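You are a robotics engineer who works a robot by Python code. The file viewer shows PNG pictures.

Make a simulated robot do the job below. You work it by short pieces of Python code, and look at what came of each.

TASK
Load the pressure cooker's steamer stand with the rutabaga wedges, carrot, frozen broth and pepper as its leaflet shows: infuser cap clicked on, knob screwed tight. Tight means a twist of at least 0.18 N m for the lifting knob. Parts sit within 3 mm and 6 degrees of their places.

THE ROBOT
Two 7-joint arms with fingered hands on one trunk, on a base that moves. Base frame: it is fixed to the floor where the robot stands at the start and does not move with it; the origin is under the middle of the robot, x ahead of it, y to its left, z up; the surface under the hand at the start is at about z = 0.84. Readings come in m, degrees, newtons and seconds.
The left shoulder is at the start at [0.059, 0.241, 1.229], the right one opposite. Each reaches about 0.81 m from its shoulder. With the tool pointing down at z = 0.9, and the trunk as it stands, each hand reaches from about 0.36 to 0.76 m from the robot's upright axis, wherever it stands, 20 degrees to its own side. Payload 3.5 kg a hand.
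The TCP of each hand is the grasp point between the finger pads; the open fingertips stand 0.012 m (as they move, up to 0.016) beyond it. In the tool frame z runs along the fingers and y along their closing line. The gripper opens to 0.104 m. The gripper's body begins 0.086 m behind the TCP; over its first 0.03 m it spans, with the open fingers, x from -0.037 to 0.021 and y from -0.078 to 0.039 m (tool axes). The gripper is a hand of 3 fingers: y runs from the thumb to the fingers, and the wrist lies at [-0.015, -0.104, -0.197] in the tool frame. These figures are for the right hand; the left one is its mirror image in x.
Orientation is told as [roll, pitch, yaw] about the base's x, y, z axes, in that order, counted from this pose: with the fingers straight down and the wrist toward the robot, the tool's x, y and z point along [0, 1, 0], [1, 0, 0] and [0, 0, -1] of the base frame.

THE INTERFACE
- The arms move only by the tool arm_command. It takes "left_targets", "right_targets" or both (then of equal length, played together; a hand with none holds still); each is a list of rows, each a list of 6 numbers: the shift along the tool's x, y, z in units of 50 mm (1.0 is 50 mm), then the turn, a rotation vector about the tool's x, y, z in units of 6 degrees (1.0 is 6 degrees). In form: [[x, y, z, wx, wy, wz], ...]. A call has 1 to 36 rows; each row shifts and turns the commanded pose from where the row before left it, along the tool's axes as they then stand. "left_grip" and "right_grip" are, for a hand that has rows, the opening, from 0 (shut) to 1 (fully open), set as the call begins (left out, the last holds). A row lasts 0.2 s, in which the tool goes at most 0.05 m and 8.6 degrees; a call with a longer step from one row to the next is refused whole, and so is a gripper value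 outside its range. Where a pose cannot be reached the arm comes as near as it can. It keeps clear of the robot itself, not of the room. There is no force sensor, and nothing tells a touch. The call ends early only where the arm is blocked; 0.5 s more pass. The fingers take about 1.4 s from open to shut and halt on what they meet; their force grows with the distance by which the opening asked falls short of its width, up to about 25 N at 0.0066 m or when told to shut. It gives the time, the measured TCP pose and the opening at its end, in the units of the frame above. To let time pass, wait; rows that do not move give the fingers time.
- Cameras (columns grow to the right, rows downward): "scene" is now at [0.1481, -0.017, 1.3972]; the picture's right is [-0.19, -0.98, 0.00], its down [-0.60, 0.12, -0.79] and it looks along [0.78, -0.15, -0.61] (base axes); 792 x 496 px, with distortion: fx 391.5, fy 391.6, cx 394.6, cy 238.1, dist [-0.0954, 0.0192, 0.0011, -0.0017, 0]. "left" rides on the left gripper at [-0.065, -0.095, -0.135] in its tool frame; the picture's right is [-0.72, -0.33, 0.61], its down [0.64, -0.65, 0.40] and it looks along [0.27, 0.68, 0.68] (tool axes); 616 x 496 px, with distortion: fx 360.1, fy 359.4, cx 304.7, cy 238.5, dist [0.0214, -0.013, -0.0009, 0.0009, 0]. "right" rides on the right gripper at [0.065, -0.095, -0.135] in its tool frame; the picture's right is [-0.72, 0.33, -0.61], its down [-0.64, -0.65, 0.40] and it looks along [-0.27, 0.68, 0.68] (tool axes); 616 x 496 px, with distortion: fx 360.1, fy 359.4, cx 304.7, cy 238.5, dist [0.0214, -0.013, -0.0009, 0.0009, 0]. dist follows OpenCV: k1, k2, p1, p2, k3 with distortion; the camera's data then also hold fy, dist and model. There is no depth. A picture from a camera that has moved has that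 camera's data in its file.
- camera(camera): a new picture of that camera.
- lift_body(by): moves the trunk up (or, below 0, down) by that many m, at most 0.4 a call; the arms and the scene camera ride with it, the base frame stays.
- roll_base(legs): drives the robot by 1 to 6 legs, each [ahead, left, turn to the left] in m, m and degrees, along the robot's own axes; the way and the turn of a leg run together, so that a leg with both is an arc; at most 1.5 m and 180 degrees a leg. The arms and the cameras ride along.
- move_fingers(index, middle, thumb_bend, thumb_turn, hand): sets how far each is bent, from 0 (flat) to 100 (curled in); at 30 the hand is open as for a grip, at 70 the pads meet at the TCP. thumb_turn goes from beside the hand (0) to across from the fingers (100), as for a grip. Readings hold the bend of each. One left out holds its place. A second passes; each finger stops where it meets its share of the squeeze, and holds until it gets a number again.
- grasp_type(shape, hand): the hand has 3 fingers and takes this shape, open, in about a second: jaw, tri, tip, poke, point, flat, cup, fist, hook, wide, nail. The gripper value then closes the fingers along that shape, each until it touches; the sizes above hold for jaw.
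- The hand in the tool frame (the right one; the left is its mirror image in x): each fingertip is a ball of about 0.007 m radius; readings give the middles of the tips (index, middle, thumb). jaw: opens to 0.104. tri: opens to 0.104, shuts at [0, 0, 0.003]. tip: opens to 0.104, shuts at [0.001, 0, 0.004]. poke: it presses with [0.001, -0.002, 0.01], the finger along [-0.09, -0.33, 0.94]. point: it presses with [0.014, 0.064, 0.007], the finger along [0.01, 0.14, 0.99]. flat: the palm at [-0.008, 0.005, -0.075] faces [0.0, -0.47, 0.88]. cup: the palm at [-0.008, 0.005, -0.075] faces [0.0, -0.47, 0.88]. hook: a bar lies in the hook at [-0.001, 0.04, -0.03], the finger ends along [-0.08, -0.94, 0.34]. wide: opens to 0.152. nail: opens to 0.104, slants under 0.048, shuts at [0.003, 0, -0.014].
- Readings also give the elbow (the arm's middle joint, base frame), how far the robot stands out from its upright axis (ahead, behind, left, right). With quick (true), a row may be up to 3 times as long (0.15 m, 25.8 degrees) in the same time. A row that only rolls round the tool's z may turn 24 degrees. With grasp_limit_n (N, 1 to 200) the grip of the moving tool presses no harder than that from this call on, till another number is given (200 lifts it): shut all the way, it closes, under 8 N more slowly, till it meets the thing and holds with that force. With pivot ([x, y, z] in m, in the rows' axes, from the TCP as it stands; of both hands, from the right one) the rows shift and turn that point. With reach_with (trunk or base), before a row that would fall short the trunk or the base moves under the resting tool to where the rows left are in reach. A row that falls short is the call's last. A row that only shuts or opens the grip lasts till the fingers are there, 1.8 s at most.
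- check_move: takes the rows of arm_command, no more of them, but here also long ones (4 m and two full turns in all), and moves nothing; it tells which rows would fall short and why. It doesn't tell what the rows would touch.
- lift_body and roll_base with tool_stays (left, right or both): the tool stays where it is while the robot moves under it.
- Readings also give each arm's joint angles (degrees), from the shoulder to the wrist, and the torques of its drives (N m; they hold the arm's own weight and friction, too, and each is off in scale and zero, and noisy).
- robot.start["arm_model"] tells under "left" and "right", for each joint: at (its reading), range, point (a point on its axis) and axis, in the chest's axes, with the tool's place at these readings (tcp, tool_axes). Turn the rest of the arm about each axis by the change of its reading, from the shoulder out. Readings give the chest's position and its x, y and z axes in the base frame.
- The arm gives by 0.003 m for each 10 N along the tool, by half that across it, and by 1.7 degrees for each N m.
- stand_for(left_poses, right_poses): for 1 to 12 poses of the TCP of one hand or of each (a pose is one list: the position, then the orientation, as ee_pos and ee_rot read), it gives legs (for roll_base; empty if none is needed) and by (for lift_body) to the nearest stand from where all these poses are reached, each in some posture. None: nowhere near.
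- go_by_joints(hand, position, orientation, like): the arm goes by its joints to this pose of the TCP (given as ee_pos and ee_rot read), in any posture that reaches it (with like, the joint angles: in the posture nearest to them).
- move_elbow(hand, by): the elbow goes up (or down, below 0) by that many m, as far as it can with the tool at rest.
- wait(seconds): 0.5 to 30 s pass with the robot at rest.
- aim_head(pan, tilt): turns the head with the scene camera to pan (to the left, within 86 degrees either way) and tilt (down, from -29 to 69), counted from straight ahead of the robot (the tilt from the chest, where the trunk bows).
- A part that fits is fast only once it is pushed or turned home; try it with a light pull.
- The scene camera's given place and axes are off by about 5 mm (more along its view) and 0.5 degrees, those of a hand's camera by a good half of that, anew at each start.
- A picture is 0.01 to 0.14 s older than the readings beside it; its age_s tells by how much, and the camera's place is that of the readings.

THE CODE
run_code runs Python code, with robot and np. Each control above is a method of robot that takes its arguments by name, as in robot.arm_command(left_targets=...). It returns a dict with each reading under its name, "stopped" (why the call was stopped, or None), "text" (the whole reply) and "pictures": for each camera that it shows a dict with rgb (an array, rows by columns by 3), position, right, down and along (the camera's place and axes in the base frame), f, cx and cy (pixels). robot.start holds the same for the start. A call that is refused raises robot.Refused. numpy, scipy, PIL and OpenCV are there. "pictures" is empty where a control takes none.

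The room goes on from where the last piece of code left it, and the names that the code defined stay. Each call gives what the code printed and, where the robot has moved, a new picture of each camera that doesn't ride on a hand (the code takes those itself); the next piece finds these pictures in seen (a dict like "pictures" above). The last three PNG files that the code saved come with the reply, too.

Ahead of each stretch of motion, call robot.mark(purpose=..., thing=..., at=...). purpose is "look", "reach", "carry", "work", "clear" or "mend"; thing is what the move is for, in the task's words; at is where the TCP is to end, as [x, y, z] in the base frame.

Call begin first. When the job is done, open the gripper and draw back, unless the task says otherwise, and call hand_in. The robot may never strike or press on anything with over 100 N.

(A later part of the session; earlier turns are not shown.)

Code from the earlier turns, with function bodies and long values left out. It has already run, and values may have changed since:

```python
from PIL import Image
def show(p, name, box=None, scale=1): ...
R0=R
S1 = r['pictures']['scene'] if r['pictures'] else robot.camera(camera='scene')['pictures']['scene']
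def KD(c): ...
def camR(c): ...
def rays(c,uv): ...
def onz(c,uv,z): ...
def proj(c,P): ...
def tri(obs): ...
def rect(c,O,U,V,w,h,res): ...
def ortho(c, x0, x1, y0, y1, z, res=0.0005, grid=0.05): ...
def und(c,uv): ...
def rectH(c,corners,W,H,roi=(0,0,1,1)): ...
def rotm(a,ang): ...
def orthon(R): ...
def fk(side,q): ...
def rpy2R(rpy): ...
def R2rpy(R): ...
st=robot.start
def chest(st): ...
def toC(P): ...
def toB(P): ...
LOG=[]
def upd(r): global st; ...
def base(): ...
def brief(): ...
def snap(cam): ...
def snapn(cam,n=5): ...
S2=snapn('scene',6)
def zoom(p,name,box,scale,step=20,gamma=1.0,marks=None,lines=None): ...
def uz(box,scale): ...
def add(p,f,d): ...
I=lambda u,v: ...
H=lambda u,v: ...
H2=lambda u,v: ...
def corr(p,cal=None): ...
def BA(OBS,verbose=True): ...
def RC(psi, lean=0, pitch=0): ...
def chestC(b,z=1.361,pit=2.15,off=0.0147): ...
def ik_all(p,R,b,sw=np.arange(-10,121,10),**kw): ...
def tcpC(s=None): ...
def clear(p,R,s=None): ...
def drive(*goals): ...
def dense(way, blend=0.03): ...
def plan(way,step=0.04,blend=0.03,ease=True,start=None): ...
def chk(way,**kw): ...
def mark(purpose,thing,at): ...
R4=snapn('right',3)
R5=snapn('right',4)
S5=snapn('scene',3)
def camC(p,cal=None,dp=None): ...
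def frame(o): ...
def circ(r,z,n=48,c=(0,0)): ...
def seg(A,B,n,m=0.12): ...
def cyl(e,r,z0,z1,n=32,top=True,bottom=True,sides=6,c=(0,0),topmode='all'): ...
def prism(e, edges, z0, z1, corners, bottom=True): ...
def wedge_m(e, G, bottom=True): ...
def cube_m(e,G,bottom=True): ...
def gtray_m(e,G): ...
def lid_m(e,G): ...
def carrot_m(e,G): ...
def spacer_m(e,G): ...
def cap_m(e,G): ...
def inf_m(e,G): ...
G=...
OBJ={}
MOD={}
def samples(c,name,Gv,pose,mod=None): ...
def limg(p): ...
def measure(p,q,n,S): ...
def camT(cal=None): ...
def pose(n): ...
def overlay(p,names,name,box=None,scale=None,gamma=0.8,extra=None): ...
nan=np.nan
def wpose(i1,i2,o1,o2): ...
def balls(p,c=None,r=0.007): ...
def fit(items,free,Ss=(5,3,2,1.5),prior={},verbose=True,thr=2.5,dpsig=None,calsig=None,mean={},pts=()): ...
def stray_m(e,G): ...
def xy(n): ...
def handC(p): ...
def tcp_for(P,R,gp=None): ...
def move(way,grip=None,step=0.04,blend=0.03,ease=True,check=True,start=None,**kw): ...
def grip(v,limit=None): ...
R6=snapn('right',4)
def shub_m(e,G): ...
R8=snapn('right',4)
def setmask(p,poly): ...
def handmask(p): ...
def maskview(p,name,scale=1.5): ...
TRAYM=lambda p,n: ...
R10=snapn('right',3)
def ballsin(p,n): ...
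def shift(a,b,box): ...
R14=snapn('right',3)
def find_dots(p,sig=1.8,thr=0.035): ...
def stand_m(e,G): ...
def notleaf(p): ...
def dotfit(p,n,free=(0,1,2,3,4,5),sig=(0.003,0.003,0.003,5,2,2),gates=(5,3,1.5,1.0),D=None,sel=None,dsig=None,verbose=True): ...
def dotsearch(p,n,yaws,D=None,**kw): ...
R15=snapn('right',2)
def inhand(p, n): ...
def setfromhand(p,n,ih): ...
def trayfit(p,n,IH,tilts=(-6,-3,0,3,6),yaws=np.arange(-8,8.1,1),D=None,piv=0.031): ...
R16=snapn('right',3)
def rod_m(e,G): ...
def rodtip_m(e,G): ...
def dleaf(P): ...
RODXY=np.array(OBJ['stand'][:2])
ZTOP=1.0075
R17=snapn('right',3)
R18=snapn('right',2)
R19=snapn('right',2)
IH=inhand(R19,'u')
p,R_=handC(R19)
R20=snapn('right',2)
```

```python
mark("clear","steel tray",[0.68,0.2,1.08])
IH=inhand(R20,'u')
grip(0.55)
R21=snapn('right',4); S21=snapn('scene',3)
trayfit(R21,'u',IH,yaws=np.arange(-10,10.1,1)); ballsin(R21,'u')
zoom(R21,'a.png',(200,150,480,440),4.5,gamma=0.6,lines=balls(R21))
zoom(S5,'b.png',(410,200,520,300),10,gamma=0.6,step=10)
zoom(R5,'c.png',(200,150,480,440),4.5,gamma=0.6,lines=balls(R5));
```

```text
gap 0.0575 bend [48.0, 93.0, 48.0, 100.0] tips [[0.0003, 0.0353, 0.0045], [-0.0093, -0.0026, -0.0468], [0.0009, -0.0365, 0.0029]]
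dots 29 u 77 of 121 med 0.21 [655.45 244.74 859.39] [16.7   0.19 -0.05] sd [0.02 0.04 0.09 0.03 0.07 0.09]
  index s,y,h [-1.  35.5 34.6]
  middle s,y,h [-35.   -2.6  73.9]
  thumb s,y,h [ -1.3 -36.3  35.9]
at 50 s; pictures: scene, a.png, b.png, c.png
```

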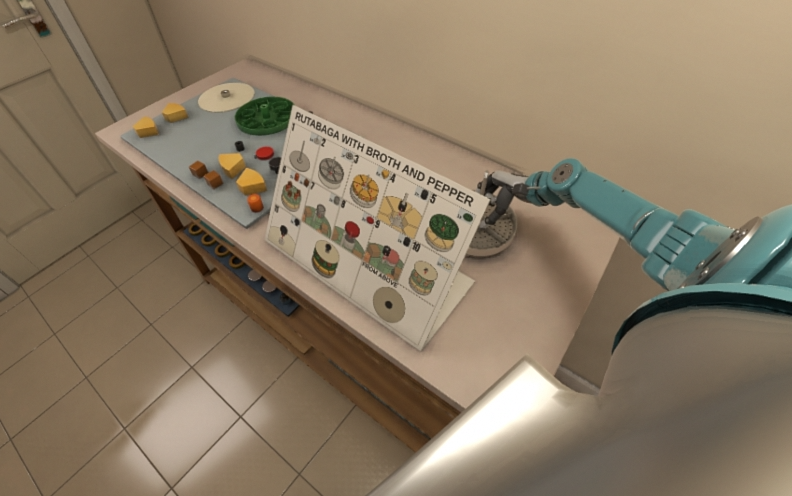

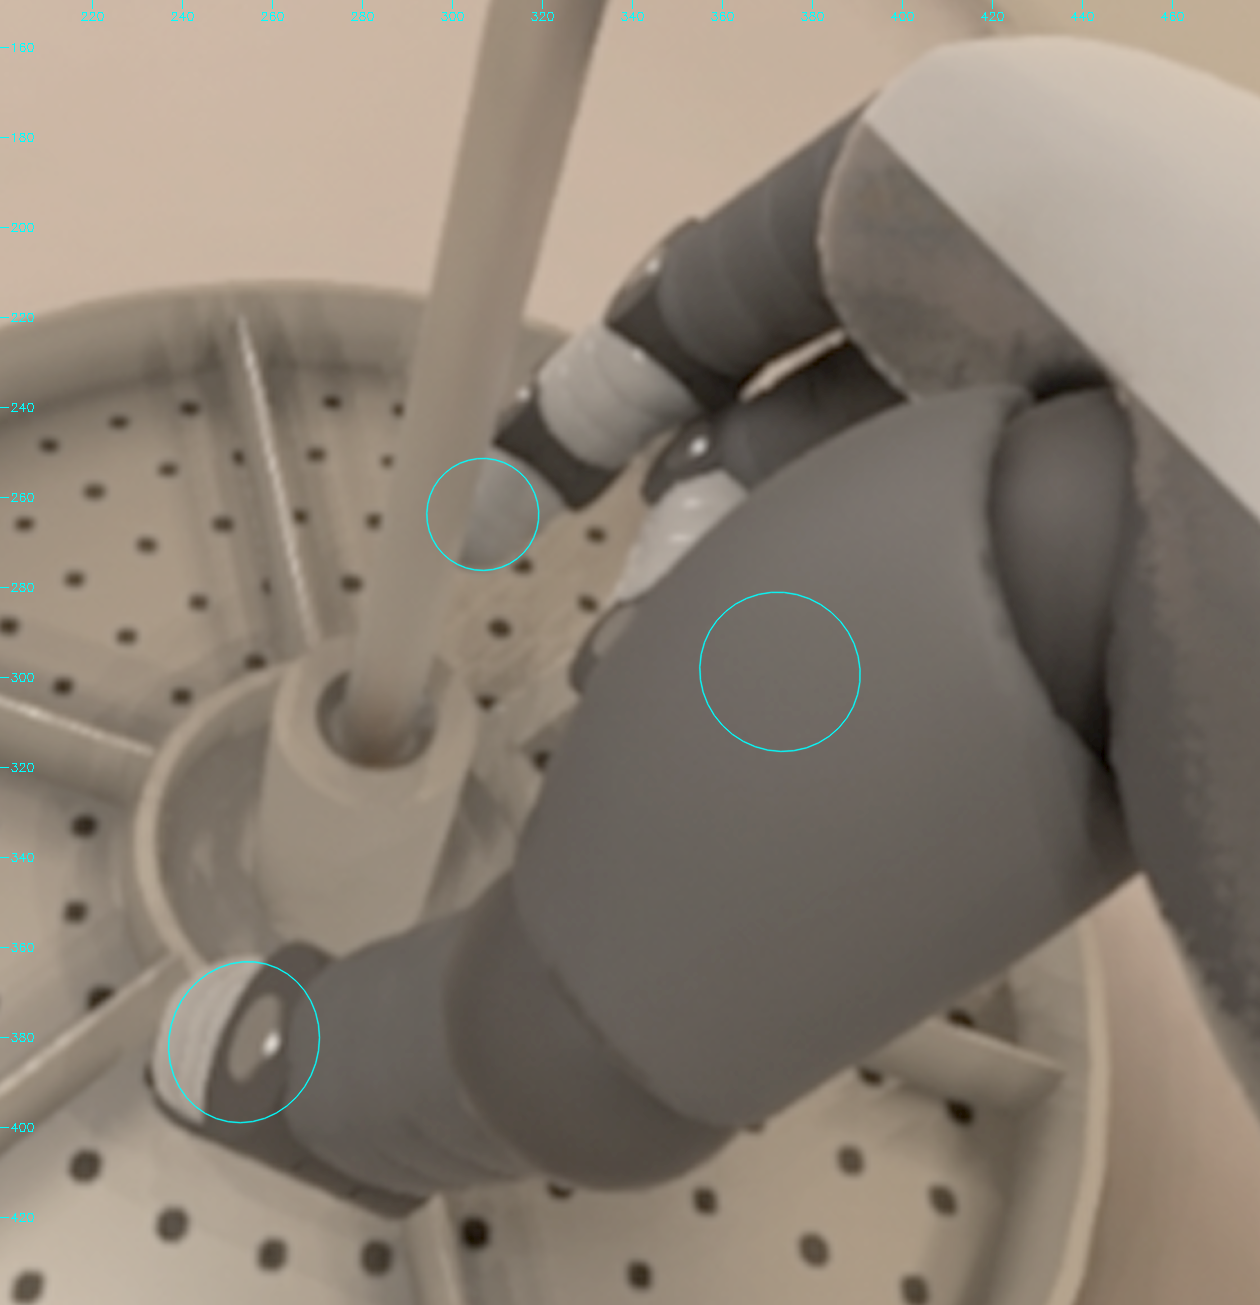

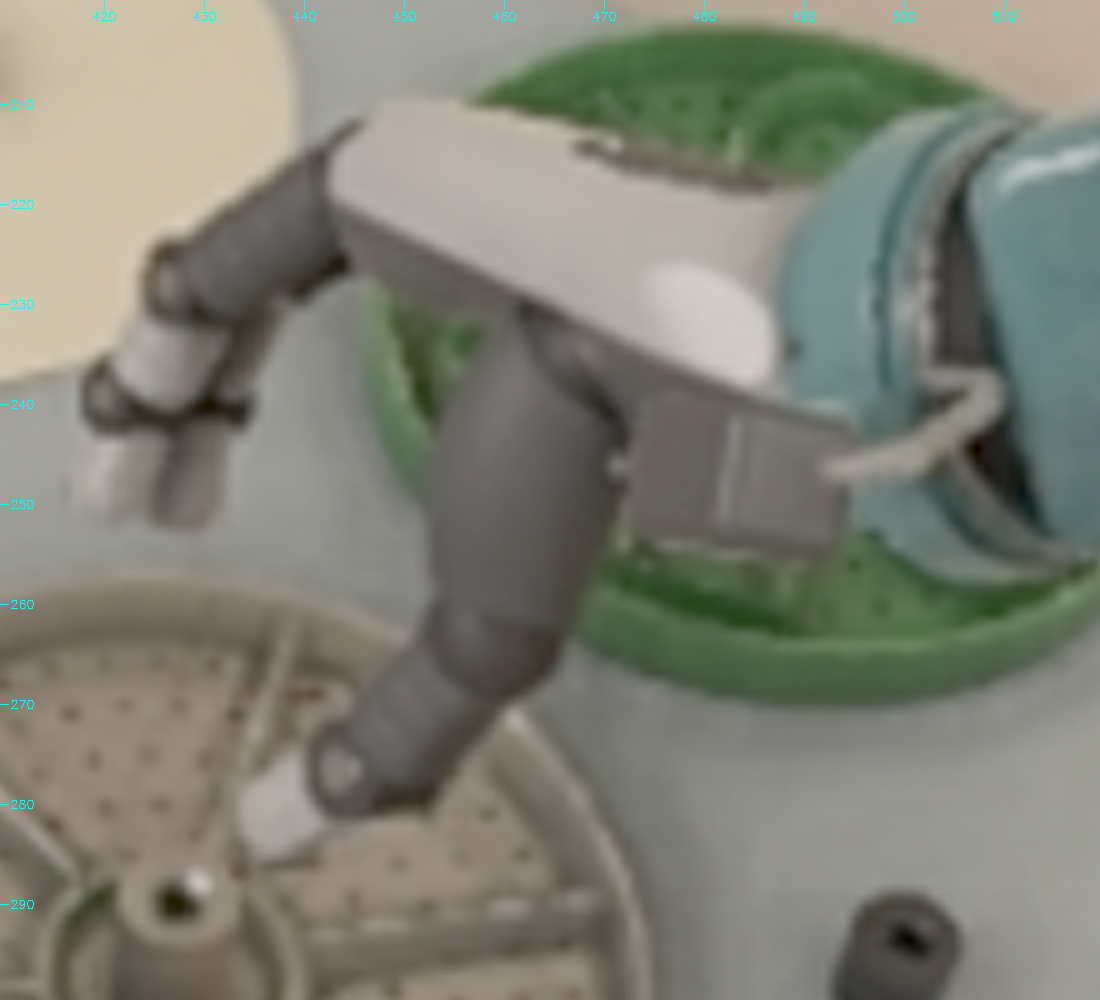

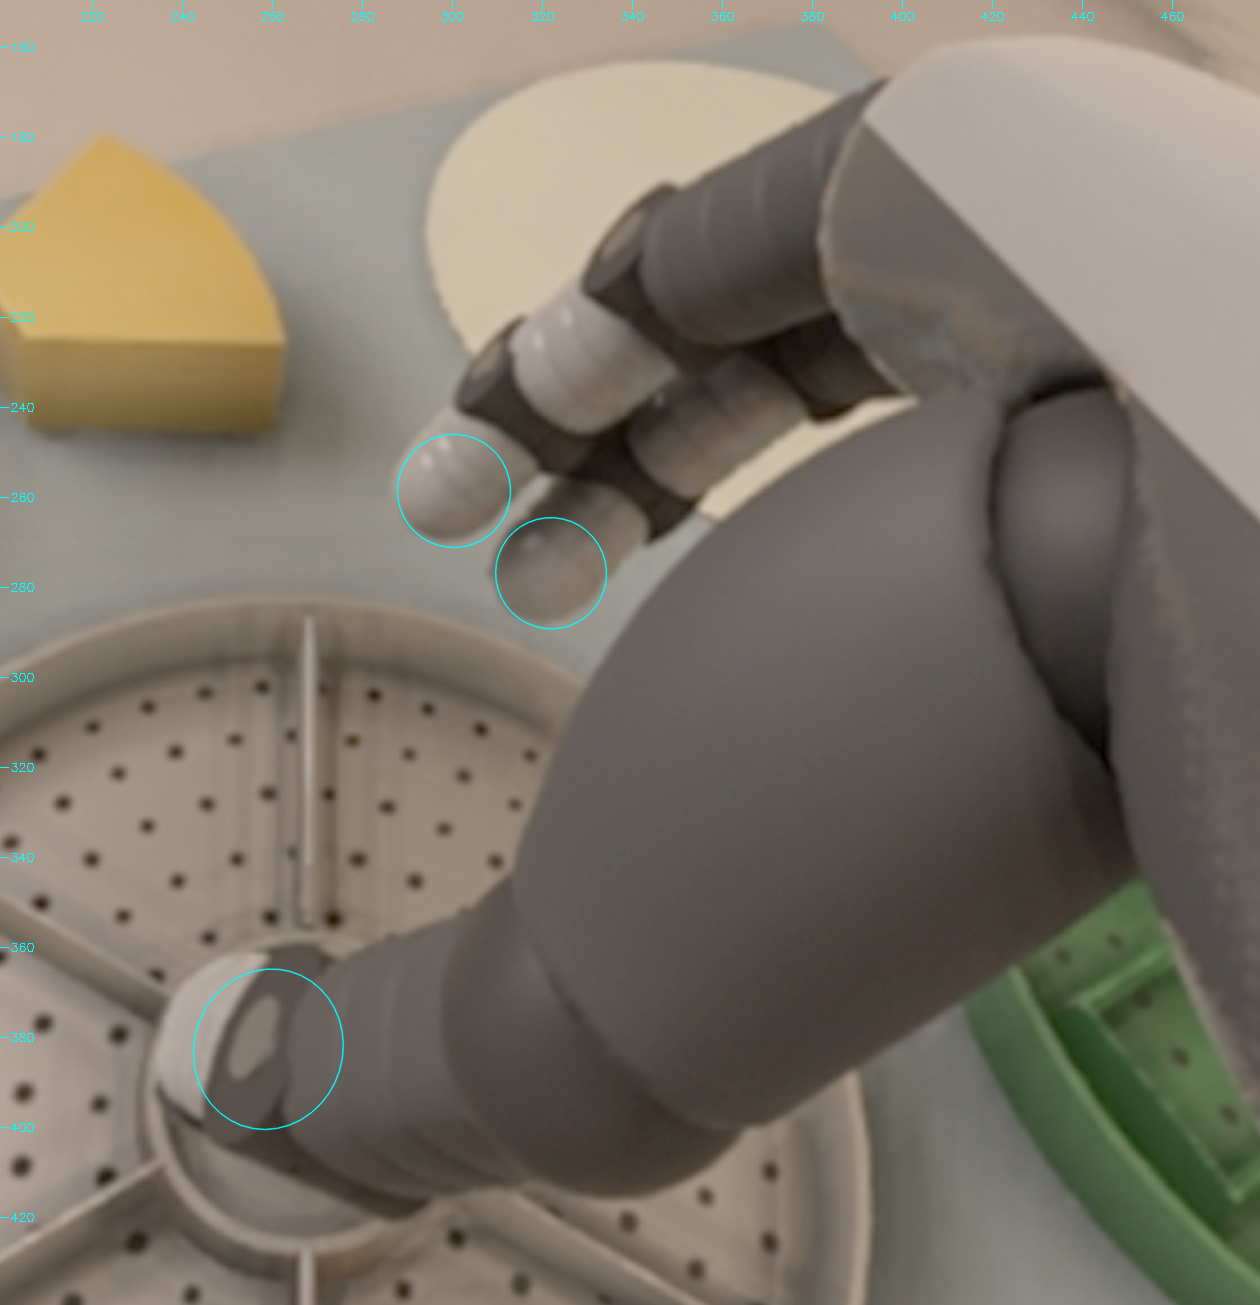

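```python
OBJ['tray']=list(OBJ['u']); MOD['tray']=stray_m
fs=uz((410,200),10); fr=uz((200,150),4.5)
p,R_=handC(R5); cs_=camC(S5,dp=S5['dp']); cr_=camC(R5,dp=R5['dp'])
for n,a,b in(('idx PIP disc',(167,283),(619,240)),('idx DIP disc',(103,400),(484,362)),('idx tip',(112,487),(450,487)),('mid tip',(190,494),(548,570)),('th IP disc',(340,766),(254,1037)),('th MCP',(492,650),(590,1040)),('th base',(560,380),(1075,520)),('idx root',(345,195),(860,210))):
    P,e=tri([(cs_,fs(*a)),(cr_,fr(*b))]); print(n,(R_.T@(P-p)*1000).round(1),e)
P=onz(cs_,fs(285,815),0.973); 
d=rays(cs_,fs(285,815))[0]; o=R_.T@(cs_['position']-p); d=R_.T@d; print('thumb tip on x=0.001',(o+d*(0.001-o[0])/d[0])*1000)
# left hand, open (bend 30), seen from the side in S1 and S2
zoom(S1,'a.png',(150,210,300,345),7,gamma=0.6,step=10); zoom(S2,'b.png',(0,170,150,305),7,gamma=0.6,step=10)
OBJ['stand'][:2]=[0.6556,0.2447]; G['r_h']=0.168; G['r_r']=0.004
def rodtip_m(e,G):
    P,T,N=circ(G['r_t'],G['r_h'],16); return [(P,T,((e-P)*N).sum(1)/np.linalg.norm((e-P)[:,:2],axis=1)<-0.3)]
G['r_t']=0.0034
fit([(R21,'stand',rod_m,lambda P,q:q[:,1]<205),(R21,'stand',rodtip_m),(R19,'stand',rodtip_m),(R16,'stand',rod_m,lambda P,q:q[:,1]<214),(R16,'stand',rodtip_m),(R0,'stand',rod_m),(R0,'stand',rodtip_m)],[('stand',0),('stand',1),'r_h','r_r','r_t'],Ss=(6,4,2,1.5),dpsig=(0.0006,0.001),thr=1.2)
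overlay(R21,[('stand',rod_m),('stand',rodtip_m)],'c.png',box=(270,50,380,220),scale=5);
```

```text
idx PIP disc [ 16.5  43.9 -34.9] [array([-0.1,  0.2]), array([ 0.6, -0.5])]
idx DIP disc [14.7 41.1 -9.7] [array([-0.,  0.]), array([ 0., -0.])]
idx tip [ 5.6 35.5  4.9] [array([-0., -0.]), array([-0.,  0.])]
mid tip [-11.2  35.4   4.2] [array([0. , 0.1]), array([ 0.2, -0.4])]
th IP disc [ 10.3 -44.7 -19.1] [array([0.1, 0.1]), array([-0. , -0.8])]
th MCP [ -0.3 -43.4 -47.8] [array([0., 0.]), array([-0. , -0.3])]
th base [ 17.8 -33.6 -97.4] [array([ 0.8, -0.8]), array([-7.6,  1.7])]
idx root [  9.5  30.8 -68.3] [array([-0.8,  1.3]), array([ 5.5, -2.8])]
thumb tip on x=0.001 [  1.     -35.5654   4.1296]
stand0=655.11(0.68) stand1=243.41(0.94) r_h=169.27(0.78) r_r=3.81(0.05) r_t=2.81(0.35)
  n,med 29:stand:21:0.06 29:stand:6:0.05 27:stand:0:-1.00 22:stand:22:0.06 22:stand:7:0.09 R0:stand:60:0.05 R0:stand:4:1.65
  dp 29:[ 0.  -0.  -0.2][-0.01 -0.   -0.  ] 27:[0. 0. 0.][0. 0. 0.] 22:[-0.1 -0.  -0.1][-0.    0.    0.01] R0:[0.1 0.1 0.2][ 0.   -0.02 -0.  ]
at 50 s; pictures: a.png, b.png, c.png
```

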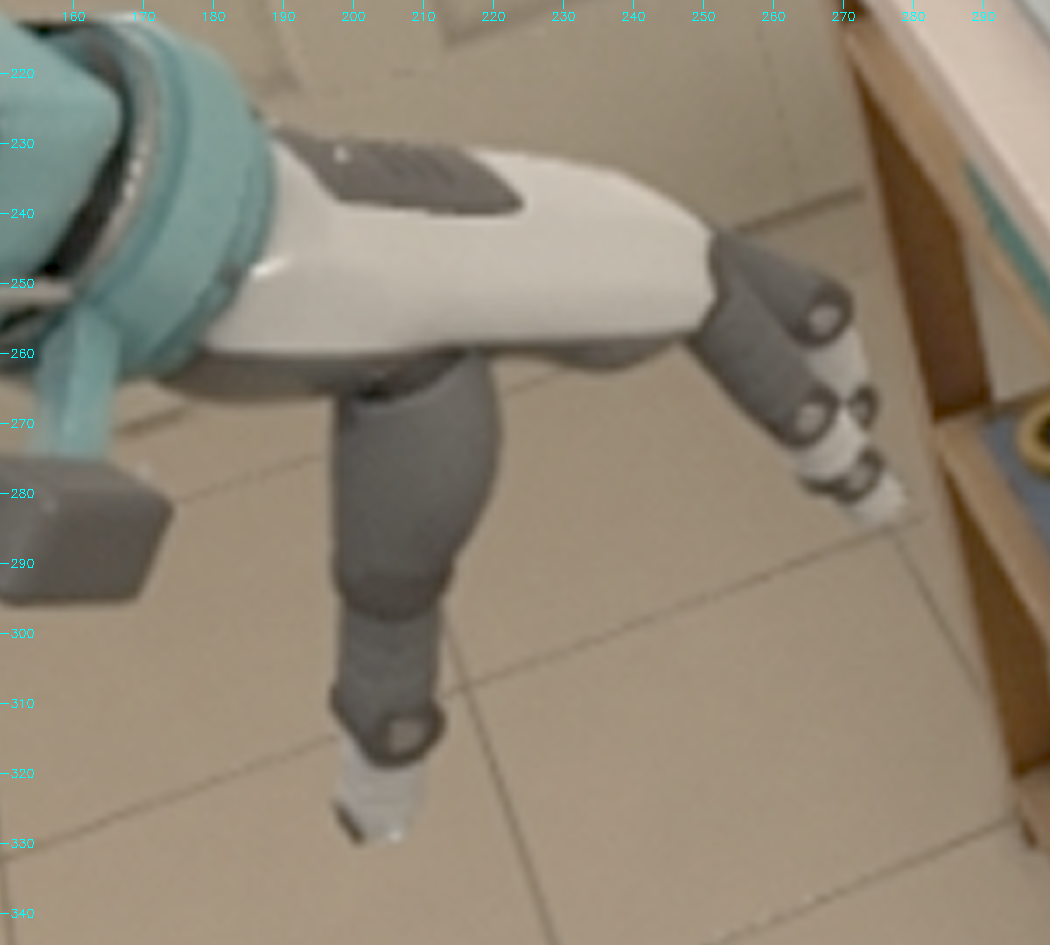

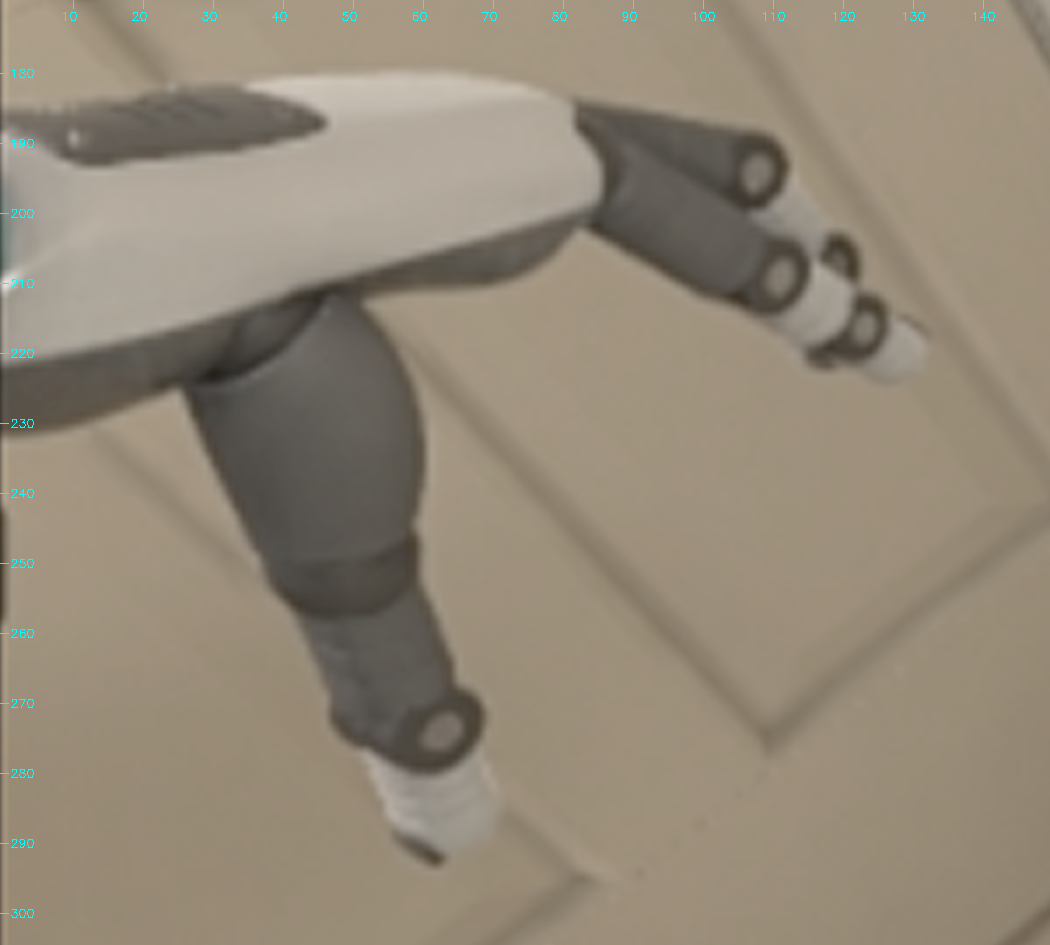

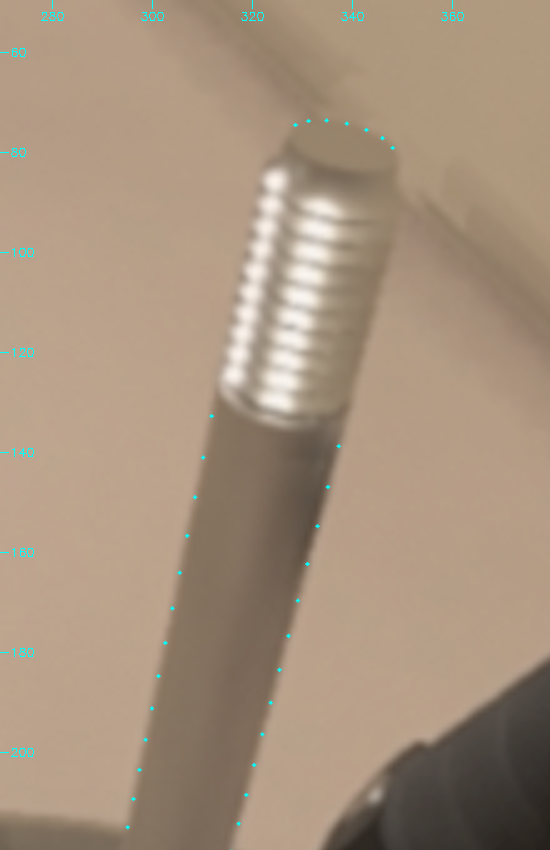

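```python
ims=[zoom(p,None,(205,180,375,470),2.6,gamma=0.55,step=20) for p in(R4,R6,R14,R8)]
Image.fromarray(np.hstack(ims)).save('a.png')
# tray pocket details from the last picture
def ring_m(e,G):
    out=[]
    for r in(G['q_R'],G['q_R']-G['q_t']):
        P,T,N=circ(r,G['q_h'],32); out.append((P,T,np.ones(32,bool)))
    return out
def div_m(e,G):
    out=[]
    for k in range(6):
        a=np.radians(60*k+G['d_a']*1000); d=np.array([np.cos(a),np.sin(a),0]); n=np.array([-d[1],d[0],0])
        for s in(1,-1):
            P,T=seg(d*0.028+s*n*G['d_t']/2+[0,0,G['d_h']],d*0.085+s*n*G['d_t']/2+[0,0,G['d_h']],7); out.append((P,T,np.ones(7,bool)))
    return out
G.update(q_R=0.0255,q_t=0.0025,q_h=0.015,d_a=0.0032,d_t=0.002,d_h=0.0165,s_R=0.09,s_t=0.003,s_h=0.0195)
its=[]
for i,(p,o) in enumerate(((R8,[0.46244,0.99965,0.85207,0.06,0.29,-0.04]),(R10,[0.4627,1.00035,0.8528,0.06,0.19,-0.01]),(R21,OBJ['tray']),(R17,[0.65501,0.24501,1.01957,14.93,-0.56,-1.85]),(R15,[0.65116,0.80272,1.04444,6.56,-1.05,-2.24]))):
    n='q%d'%i; OBJ[n]=list(o); MOD[n]=stray_m; its+=[(p,n),(p,n,ring_m),(p,n,div_m),(p,n,shub_m)]
fit(its,['s_R','s_t','s_h','q_R','q_t','q_h','d_a','d_t','d_h','h_h','h_r'],Ss=(2,1.5,1.2),verbose=2)
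overlay(R21,['q2',('q2',ring_m),('q2',div_m),('q2',shub_m)],'b.png',box=(70,195,470,496),scale=3.2);
```

```text
s_R=89.94(0.04) s_t=2.14(0.04) s_h=18.58(0.09) q_R=25.04(0.04) q_t=2.28(0.06) q_h=12.76(0.10) d_a=2.25(0.03) d_t=1.46(0.05) d_h=15.46(0.08) h_h=38.86(0.09) h_r=11.04(0.03)
at 50 s; pictures: a.png, b.png
```

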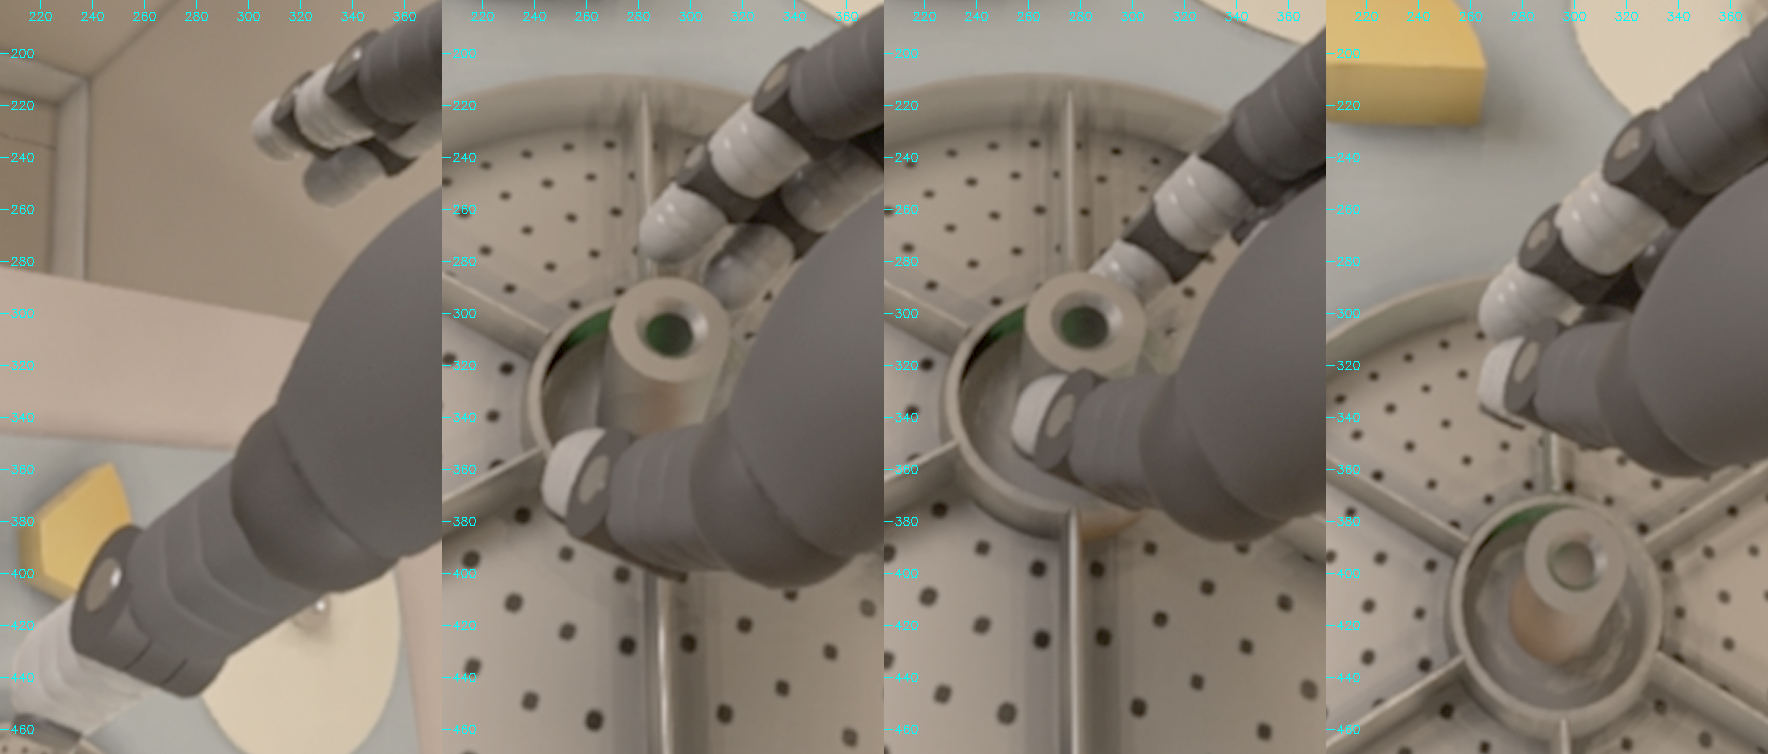

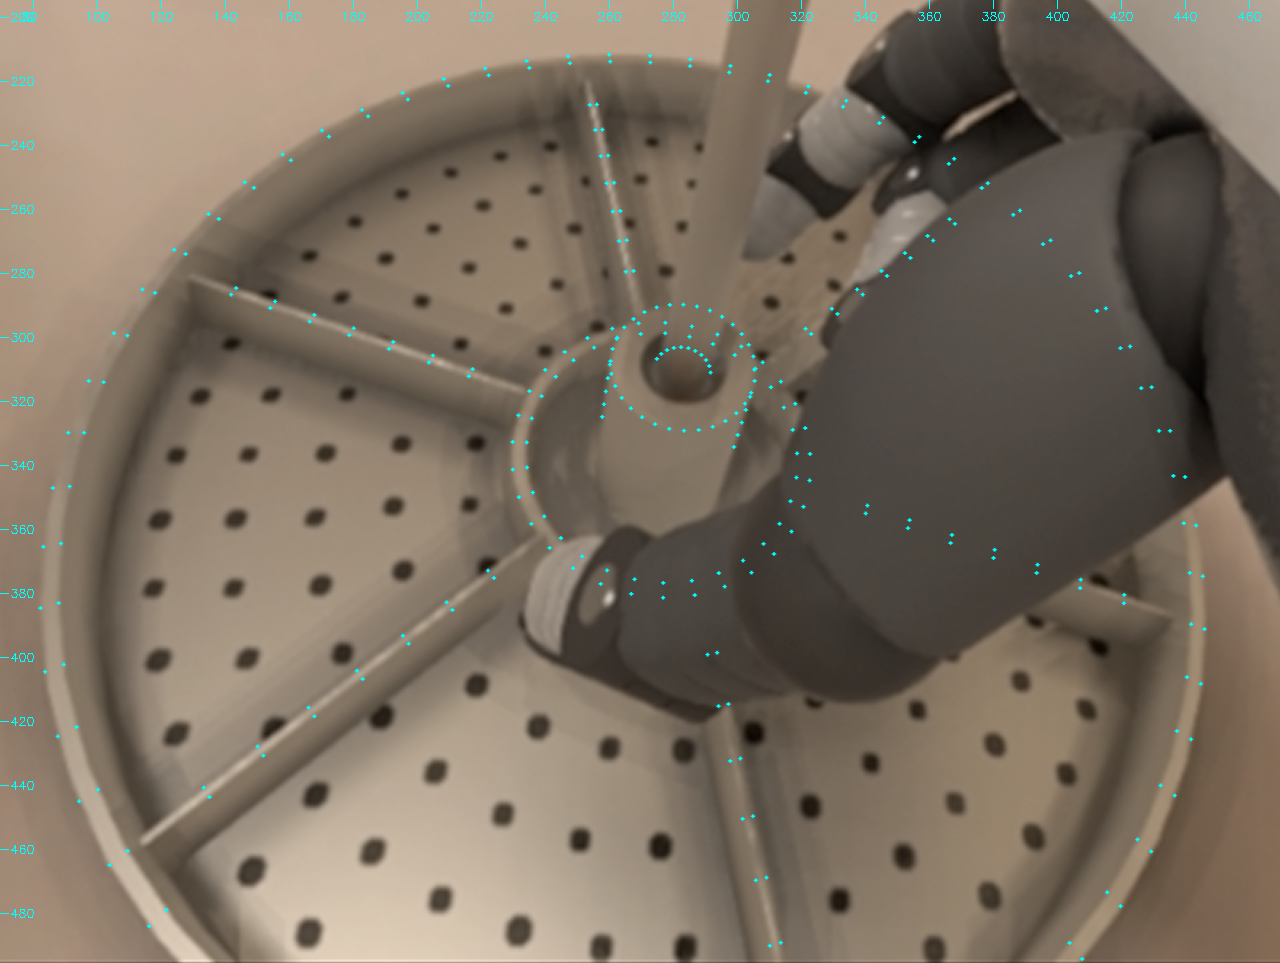

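```python
f=uz((205,180),2.6); ct=camT()
def onx(uv,x): d=rays(ct,uv)[0]; return ct['position']+d*(x-ct['position'][0])/d[0]
JT={}
for b,p,pts_ in((30,R4,((345,68),(283,113),(101,584),(305,512))),(55,R6,((331,82),(250,165),(152,480),(328,505))),(70,R8,((302,147),(212,232),(199,366),(354,420)))):
    print(b,p['st']['right_bend'],p['st']['right_fingertips'],[(onx(f(*uv),x)*1000).round(1).tolist() for uv,x in zip(pts_,(0.0165,0.0147,0.0103,0.0))])
import collections
T_=collections.defaultdict(list)
for l in LOG:
    if l['right_shape']=='jaw': print(l['right_bend'],l['right_fingertips']) if l['time'] in(3.6,15.8) else None
```

```text
30 [30.0, 30.0, 30.0, 97.0] [[0.0063, 0.0581, 0.0033], [-0.011, 0.0593, 0.004], [0.0005, -0.0598, 0.0026]] [[16.5, 40.1, -36.1], [14.7, 44.3, -13.6], [10.3, -53.8, -18.3], [0.0, -41.5, -43.1]]
55 [55.0, 55.0, 56.0, 100.0] [[0.0055, 0.0262, 0.0042], [-0.0113, 0.0264, 0.0043], [0.0007, -0.0277, 0.0028]] [[16.5, 38.2, -32.9], [14.7, 30.3, -10.0], [10.3, -38.8, -19.5], [0.0, -41.3, -47.3]]
70 [70.0, 71.0, 70.0, 100.0] [[0.0073, 0.0052, 0.0029], [-0.011, 0.0041, 0.0042], [0.0004, -0.0071, 0.0043]] [[16.5, 19.4, -33.1], [14.7, 12.6, -7.9], [10.3, -18.3, -18.0], [0.0, -29.0, -47.5]]
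[30.0, 30.0, 30.0, 97.0] [[0.0063, 0.0581, 0.0033], [-0.011, 0.0593, 0.004], [0.0005, -0.0598, 0.0026]]
[48.0, 48.0, 49.0, 100.0] [[0.0054, 0.0347, 0.004], [-0.0114, 0.0347, 0.0039], [-0.0015, -0.0359, 0.0025]]
at 50 s; pictures: none, as the robot has not moved
```

```python
def fy(b): return np.interp(b,[20,30,48,55,63,70],[0.071,0.0587,0.0348,0.0263,0.015,0.0055])
def ty(b): return np.interp(b,[20,30,49,56,64,70],[-0.071,-0.0593,-0.036,-0.0277,-0.0158,-0.0073])
def fb(y): return float(np.interp(y,[0.0055,0.015,0.0263,0.0348,0.0587,0.071],[70,63,55,48,30,20]))
def tb(y): return float(np.interp(-y,[0.0073,0.0158,0.0277,0.036,0.0593,0.071],[70,64,56,49,30,20]))
def hand_sph(yf,yt,shape='jaw'):
    I=lambda v,ys,tab:np.array([np.interp(v,ys,[t[i] for t in tab]) for i in(0,1)])*1e-3
    ys=[0.005,0.0263,0.035,0.0587]; D=I(yf,ys,[(13.5,-8),(33,-9.5),(41,-9.7),(55,-12)]); P=I(yf,ys,[(21,-33),(39,-33),(44,-35),(49,-37)])
    ys=[0.007,0.0277,0.036,0.0595]; IP=I(-yt,ys,[(-18.3,-18),(-38.8,-19.5),(-44.7,-19),(-54,-18.5)]); M=I(-yt,ys,[(-29,-47.5),(-41.3,-47.3),(-43.4,-47.8),(-43,-44)])
    ch={'index':[([0.0057 if shape=='jaw' else 0.001,yf,0.004],0.0068),([0.0065 if shape=='jaw' else 0.003,*D],0.008),([0.0075 if shape=='jaw' else 0.006,*P],0.0095),([0.01,0.024,-0.078],0.012)],
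        'middle':[([-0.0112,yf,0.004],0.0068),([-0.012,*D],0.008),([-0.013,*P],0.0095),([-0.015,0.024,-0.078],0.012)] if shape=='jaw' else [([-0.009,-0.003,-0.05],0.007),([-0.01,0,-0.032],0.008),([-0.011,0.02,-0.035],0.0095),([-0.015,0.024,-0.078],0.012)],
        'thumb':[([0.001,yt,0.003],0.0075),([0.0005,*IP],0.0108),([0,*M],0.013),([0.003,-0.038,-0.07],0.017),([0.005,-0.035,-0.092],0.016)]}
    out={}
    for k,c in ch.items():
        out[k]=np.array([[*(np.array(a[0])*(1-t)+np.array(b[0])*t),a[1]*(1-t)+b[1]*t] for a,b in zip(c[:-1],c[1:]) for t in np.linspace(0,1,7)])
    out['body']=np.array([[x,y,z,0.014] for x in(-0.023,0.007) for y,z in((0.025,-0.09),(0.0,-0.092),(-0.025,-0.1),(-0.045,-0.105),(-0.064,-0.112))]+[[-0.015+0.03*np.cos(a),-0.062-0.024*np.sin(a),-0.141+0.018*np.sin(a),0.013] for a in np.linspace(0,6.28,16)]+[[0.069,-0.104,-0.144,0.022]])
    return out
def sd_cyl(P,c,r,z0,z1):
    a=np.hypot(P[:,0]-c[0],P[:,1]-c[1])-r; b=np.maximum(z0-P[:,2],P[:,2]-z1); return np.hypot(np.maximum(a,0),np.maximum(b,0))+np.minimum(np.maximum(a,b),0)
def sd_ring(P,c,r0,r1,z1):
    q=np.hypot(P[:,0]-c[0],P[:,1]-c[1]); a=np.maximum(r0-q,q-r1); b=P[:,2]-z1; return np.hypot(np.maximum(a,0),np.maximum(b,0))+np.minimum(np.maximum(a,b),0)
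def sd_poly(P,o,V,h):
    t,R=frame(o); Q=(P-t)@R; q=Q[:,:2]; d=np.full(len(P),9.); ins=np.ones(len(P),bool)
    for i in range(len(V)):
        a,b=V[i],V[(i+1)%len(V)]; s=np.clip((q-a)@(b-a)/((b-a)@(b-a)),0,1); d=np.minimum(d,np.linalg.norm(q-a-s[:,None]*(b-a),axis=1)); ins&=((b-a)[0]*(q-a)[:,1]-(b-a)[1]*(q-a)[:,0])>0
    a=np.where(ins,-d,d); b=Q[:,2]-h; return np.hypot(np.maximum(a,0),np.maximum(b,0))+np.minimum(np.maximum(a,b),0)
WV=np.array([[-0.028,-0.0129]]+[[0.028-0.083+0.083*np.cos(a),0.083*np.sin(a)] for a in np.linspace(-0.493,0.493,7)]+[[-0.028,0.0129]])
CVq=np.array([[-1,-1],[1,-1],[1,1],[-1,1]])*0.0144
OBJ['knob']=[0.516,0.7345,nan,0]; OBJ['inf'][:2]=[0.5775,0.7045]
def sdf(n,P):
    o=pose(n) if n in OBJ else None
    if n in list('ABCDEF'): return sd_poly(P,o,WV,0.0286)
    if n in('c1','c2','c3'): return sd_poly(P,o,CVq,0.0285)
    if n in('hub','rod','rim','ring'):
        t=pose('tray')
        return sd_cyl(P,t,0.011,0,t[2]+0.039) if n=='hub' else sd_cyl(P,t,0.004,0,1.011) if n=='rod' else sd_ring(P,t,0.0878,0.09,t[2]+0.0187) if n=='rim' else sd_ring(P,t,0.0227,0.025,t[2]+0.013)
    if n=='leaf': return dleaf(P)
    if n=='mat': return P[:,2]-G['zm']
    r,h=dict(k1=(0.0147,0.034),k2=(0.0147,0.034),p1=(0.0102,0.021),p2=(0.0102,0.021),cap=(0.024,0.011),inf=(0.019,0.035),knob=(0.0215,0.034),gt=(0.09,0.02),lid=(0.09,0.002))[n]
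    return sd_cyl(P,o,r,0,o[2]+h)
def clearance(p,R,yf,yt,names,shape='jaw',lim=0.012):
    out=[]
    for k,S in hand_sph(yf,yt,shape).items():
        P=p+S[:,:3]@R.T
        for n in names:
            d=(sdf(n,P)-S[:,3]).min()
            if d<lim: out.append((round(float(d*1000),1),k,n))
    return sorted(out)
ONMAT=list('ABCDEF')+['k1','k2','p1','p2','cap','inf','knob','gt','lid','c1','c2','c3']
def wgrasp(o,mode,lean,asym=0.0143,depth=0.004,ds=0.0,pitch=0):
    # returns TCP pose for a wedge at pose o; mode 'T' thumb on the inner face, 'F' fingers on it
    psi=o[3]+(0 if mode=='T' else 180); R=RC(psi,lean,pitch); yc=-asym if mode=='T' else asym
    tips=np.array([[0.0057,yc+0.0335,0.004],[-0.0112,yc+0.0335,0.004],[0.001,yc-0.0335,0.003]])@R.T
    s=np.array([-np.sin(np.radians(psi)),np.cos(np.radians(psi)),0]); mid=(tips[0]+tips[1])/4+tips[2]/2
    p=np.array([o[0],o[1],0])-mid*[1,1,0]+s*ds; p[2]=o[2]+0.0286-depth-tips[:,2].max()
    return p,R,yc+0.0335,yc-0.0335
def pocket(th,dz=0):
    t=pose('tray'); return np.array([t[0]+0.0565*np.cos(np.radians(th)),t[1]+0.0565*np.sin(np.radians(th)),t[2]+0.003+dz,th])
TH0=OBJ['tray'][3]+32.25; print('pocket',TH0)
def bestbase(poses,heads=(75,),vs=np.arange(-0.2,1.35,0.05),u=0.005):
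    out=[]
    for h in heads:
        for v in vs:
            sc=[]
            for p,R in poses:
                so=[s for s in ik_all(p,R,[u,v,h],sw=[45,60,75])]
                if not so: sc=None; break
                s=max(so,key=lambda s:s['m']); sc.append((s['D'],s['m'],min(clear(p,R,x)[0] for x in so if x['s']>=60 or len(so)<3),s['q']))
            if sc: out.append('h%d v%.2f D%.2f m%d cl%.3f q567 %s'%(h,v,max(x[0] for x in sc),min(x[1] for x in sc),min(x[2] for x in sc),sc[0][3][4:].round(0)))
    return out
for i,mode in((-1,'T'),(0,'T'),(1,'T'),(2,'T'),(3,'F'),(4,'F')):
    th=TH0+60*i
    for lean in((22,) if mode=='T' else (0,15)):
        p,R,yf,yt=wgrasp(pocket(th,0.005),mode,lean)
        print(round(th),mode,lean,p.round(3),clearance(p,R,yf+0.003,yt-0.003,['hub','rod','rim','ring','leaf']),'leaf on the way down',min(clear(p+[0,0,z],R)[0] for z in np.arange(0,0.2,0.02)))
        print('   ',bestbase([(p,R),(p+[0,0,0.17],R)],vs=np.arange(-0.1,0.45,0.1)))
```

```text
pocket 48.9508402420518
-11 T 22 [0.725 0.231 0.894] [(0.5, 'thumb', 'hub'), (1.5, 'middle', 'rim'), (6.6, 'thumb', 'rod'), (7.5, 'index', 'rim'), (11.5, 'thumb', 'ring')] leaf on the way down 0.048
    ['h75 v-0.10 D0.55 m43 cl0.048 q567 [  2. -51.  94.]', 'h75 v0.00 D0.50 m43 cl0.048 q567 [ 14. -51. 109.]', 'h75 v0.10 D0.47 m36 cl0.039 q567 [ 10. -50.  74.]', 'h75 v0.20 D0.46 m33 cl0.018 q567 [ 21. -46.  55.]', 'h75 v0.30 D0.47 m28 cl-0.009 q567 [ 37. -43.  32.]', 'h75 v0.40 D0.51 m23 cl-0.032 q567 [ 56. -44.   6.]']
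49 T 22 [0.702 0.298 0.894] [(0.5, 'thumb', 'hub'), (1.5, 'middle', 'rim'), (6.6, 'thumb', 'rod'), (7.5, 'index', 'rim'), (11.5, 'thumb', 'ring')] leaf on the way down 0.099
    ['h75 v0.00 D0.57 m32 cl0.080 q567 [ 79. -44. -26.]', 'h75 v0.10 D0.55 m45 cl0.068 q567 [ 76. -51. -27.]', 'h75 v0.20 D0.54 m39 cl0.036 q567 [ 79. -59. -36.]', 'h75 v0.30 D0.55 m32 cl0.001 q567 [ 83. -67. -49.]', 'h75 v0.40 D0.58 m24 cl0.012 q567 [ 87. -75. -70.]']
109 T 22 [0.633 0.312 0.894] [(0.5, 'thumb', 'hub'), (1.5, 'middle', 'rim'), (6.6, 'thumb', 'rod'), (7.5, 'index', 'rim'), (11.5, 'thumb', 'ring')] leaf on the way down 0.093
    []
169 T 22 [0.586 0.259 0.894] [(0.5, 'thumb', 'hub'), (1.5, 'middle', 'rim'), (6.6, 'thumb', 'rod'), (7.5, 'index', 'rim'), (11.5, 'thumb', 'ring')] leaf on the way down 0.009
    []
229 F 0 [0.608 0.192 0.895] [(3.0, 'index', 'hub'), (4.5, 'middle', 'hub'), (6.7, 'thumb', 'rim'), (9.8, 'index', 'rod'), (10.1, 'body', 'leaf'), (11.3, 'middle', 'rod'), (11.8, 'middle', 'ring'), (11.9, 'index', 'ring')] leaf on the way down -0.014
    ['h75 v-0.10 D0.47 m37 cl0.006 q567 [ 23. -54.  23.]', 'h75 v0.00 D0.43 m25 cl0.006 q567 [ 28. -54.  11.]', 'h75 v0.10 D0.41 m19 cl0.006 q567 [ 38. -55.  -8.]', 'h75 v0.20 D0.41 m20 cl0.006 q567 [ 52. -58. -30.]', 'h75 v0.30 D0.44 m23 cl0.006 q567 [ 63. -64. -50.]', 'h75 v0.40 D0.49 m20 cl0.006 q567 [ 72. -71. -68.]']
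229 F 15 [0.609 0.191 0.894] [(2.5, 'index', 'hub'), (4.5, 'middle', 'hub'), (6.5, 'thumb', 'rim'), (8.4, 'middle', 'ring'), (8.7, 'index', 'rod'), (11.5, 'middle', 'rod')] leaf on the way down 0.021
    ['h75 v-0.10 D0.49 m42 cl0.037 q567 [ 52. -33.  32.]', 'h75 v0.00 D0.45 m32 cl0.037 q567 [ 51. -51.  -1.]', 'h75 v0.10 D0.44 m28 cl0.037 q567 [ 61. -57. -19.]', 'h75 v0.20 D0.45 m27 cl0.037 q567 [ 69. -65. -36.]', 'h75 v0.30 D0.49 m23 cl0.037 q567 [ 76. -74. -52.]', 'h75 v0.40 D0.54 m18 cl0.016 q567 [ 79. -81. -70.]']
289 F 0 [0.678 0.177 0.895] [(3.0, 'index', 'hub'), (4.5, 'middle', 'hub'), (6.7, 'thumb', 'rim'), (9.8, 'index', 'rod'), (11.3, 'middle', 'rod'), (11.8, 'middle', 'ring'), (11.9, 'index', 'ring')] leaf on the way down 0.127
    ['h75 v0.00 D0.56 m41 cl0.127 q567 [ 79. -74. -89.]', 'h75 v0.10 D0.55 m28 cl0.117 q567 [105. -68. -95.]', 'h75 v0.20 D0.56 m21 cl0.078 q567 [ 105.  -76. -106.]']
289 F 15 [0.679 0.178 0.894] [(2.5, 'index', 'hub'), (4.5, 'middle', 'hub'), (6.5, 'thumb', 'rim'), (8.4, 'middle', 'ring'), (8.7, 'index', 'rod'), (11.5, 'middle', 'rod')] leaf on the way down 0.137
    []
at 50 s; pictures: none, as the robot has not moved
```

```python
for n in 'ABCDEF':
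    for mode,lean in(('T',22),('F',0),('F',15)):
        p,R,yf,yt=wgrasp(pose(n),mode,lean)
        print(n,mode,lean,'psi',round((pose(n)[3]+(0 if mode=='T' else 180)+180)%360-180),clearance(p,R,yf+0.006,yt-0.006,[k for k in ONMAT if k!=n]+['leaf']))
        b=bestbase([(p,R),(p+[0,0,0.12],R)],vs=np.arange(0.4,1.35,0.15)); print('    ',b)
```

```text
A T 22 psi -8 []
     ['h75 v0.70 D0.55 m21 cl0.215 q567 [  5. -77. 136.]', 'h75 v0.85 D0.43 m8 cl0.226 q567 [-12. -90. 130.]', 'h75 v1.00 D0.34 m2 cl0.231 q567 [-23. -86. 129.]']
A F 0 psi 172 []
     ['h75 v0.85 D0.54 m36 cl0.262 q567 [ 102.  -73. -102.]', 'h75 v1.00 D0.45 m34 cl0.260 q567 [ 91. -73. -97.]', 'h75 v1.15 D0.40 m16 cl0.288 q567 [  83.  -83. -109.]', 'h75 v1.30 D0.40 m5 cl0.398 q567 [  74.  -99. -134.]']
A F 15 psi 172 []
     ['h75 v1.00 D0.49 m23 cl0.309 q567 [ 94. -84. -90.]', 'h75 v1.15 D0.43 m16 cl0.325 q567 [ 83. -91. -96.]', 'h75 v1.30 D0.41 m1 cl0.398 q567 [  70. -103. -118.]']
B T 22 psi 7 []
     ['h75 v0.70 D0.55 m42 cl0.173 q567 [  6. -55. 113.]', 'h75 v0.85 D0.45 m32 cl0.167 q567 [ -7. -65. 101.]', 'h75 v1.00 D0.37 m10 cl0.173 q567 [ -8. -55.  87.]', 'h75 v1.15 D0.35 m4 cl0.288 q567 [ 13. -37.  55.]', 'h75 v1.30 D0.39 m8 cl0.439 q567 [ 65. -33.  -1.]']
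B F 0 psi -173 []
     ['h75 v1.00 D0.53 m17 cl0.314 q567 [  93.  -90. -125.]', 'h75 v1.15 D0.48 m10 cl0.336 q567 [  84.  -95. -131.]', 'h75 v1.30 D0.47 m0 cl0.408 q567 [  74. -103. -149.]']
B F 15 psi -173 []
     ['h75 v1.00 D0.56 m8 cl0.370 q567 [  88.  -98. -120.]', 'h75 v1.15 D0.49 m3 cl0.373 q567 [  80. -101. -119.]']
C T 22 psi -106 []
     ['h75 v1.00 D0.45 m8 cl0.153 q567 [ -8. -92. 134.]', 'h75 v1.15 D0.50 m24 cl0.166 q567 [ -6. -71. 116.]']
C F 0 psi 74 []
     ['h75 v0.40 D0.55 m48 cl-0.014 q567 [ 54. -43. -24.]', 'h75 v0.55 D0.49 m46 cl-0.034 q567 [ 55. -52. -31.]', 'h75 v0.70 D0.46 m36 cl-0.045 q567 [ 64. -61. -52.]', 'h75 v0.85 D0.49 m28 cl-0.007 q567 [ 73. -73. -76.]', 'h75 v1.00 D0.56 m20 cl0.053 q567 [  78.  -83. -103.]']
C F 15 psi 74 []
     ['h75 v0.55 D0.53 m52 cl-0.020 q567 [ 86. -51. -40.]', 'h75 v0.70 D0.51 m32 cl-0.035 q567 [ 77. -71. -56.]', 'h75 v0.85 D0.54 m21 cl0.007 q567 [ 92. -76. -76.]']
D T 22 psi 97 [(3.4, 'index', 'C'), (6.3, 'middle', 'c3')]
     []
D F 0 psi -83 [(4.4, 'thumb', 'C')]
     ['h75 v0.55 D0.57 m0 cl0.029 q567 [ 44. -93. 141.]', 'h75 v0.85 D0.49 m6 cl0.050 q567 [ 28. -93. 128.]', 'h75 v1.00 D0.52 m15 cl0.144 q567 [  1. -82.  92.]', 'h75 v1.15 D0.58 m22 cl0.187 q567 [  5. -54.  75.]']
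D F 15 psi -83 [(2.6, 'thumb', 'C')]
     ['h75 v0.55 D0.54 m1 cl-0.007 q567 [-146.   96.  -19.]', 'h75 v0.70 D0.48 m2 cl-0.007 q567 [ 25. -97. 157.]', 'h75 v0.85 D0.46 m12 cl0.052 q567 [ 16. -87. 141.]', 'h75 v1.00 D0.49 m23 cl0.135 q567 [ -2. -72. 101.]', 'h75 v1.15 D0.55 m23 cl0.166 q567 [  6. -49.  81.]']
E T 22 psi 161 [(6.3, 'index', 'c2'), (9.1, 'middle', 'c1')]
     ['h75 v0.70 D0.50 m20 cl0.010 q567 [ 94. -88. -86.]', 'h75 v0.85 D0.45 m10 cl0.052 q567 [ 84. -96. -95.]']
E F 0 psi -19 [(10.1, 'thumb', 'c2')]
     ['h75 v0.40 D0.58 m9 cl0.079 q567 [  6. -85. 116.]', 'h75 v1.30 D0.50 m10 cl0.215 q567 [ 60. -54. -41.]']
E F 15 psi -19 [(7.0, 'thumb', 'c2')]
     ['h75 v0.40 D0.54 m11 cl0.045 q567 [ 24. -86. 143.]', 'h75 v0.55 D0.42 m0 cl-0.009 q567 [ 16. -99. 154.]', 'h75 v1.30 D0.55 m14 cl0.188 q567 [ 77. -62. -51.]']
F T 22 psi -6 [(6.9, 'index', 'knob'), (7.8, 'middle', 'knob')]
     ['h75 v0.40 D0.43 m14 cl-0.011 q567 [-12. -84. 123.]', 'h75 v0.55 D0.35 m3 cl-0.005 q567 [-22. -77. 119.]', 'h75 v1.00 D0.44 m1 cl0.059 q567 [ 71. -67. -37.]', 'h75 v1.15 D0.56 m17 cl0.059 q567 [ 83. -73. -61.]']
F F 0 psi 174 [(4.7, 'thumb', 'knob')]
     ['h75 v0.40 D0.56 m31 cl-0.013 q567 [ 103.  -78. -113.]', 'h75 v0.55 D0.48 m29 cl-0.037 q567 [  93.  -78. -104.]', 'h75 v0.70 D0.43 m19 cl-0.012 q567 [  85.  -87. -114.]', 'h75 v0.85 D0.43 m5 cl0.039 q567 [  75. -100. -137.]']
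F F 15 psi 174 [(4.5, 'thumb', 'knob')]
     ['h75 v0.55 D0.51 m19 cl-0.021 q567 [ 94. -88. -98.]', 'h75 v0.70 D0.45 m12 cl-0.002 q567 [  84.  -94. -102.]']
at 50 s; pictures: none, as the robot has not moved
```

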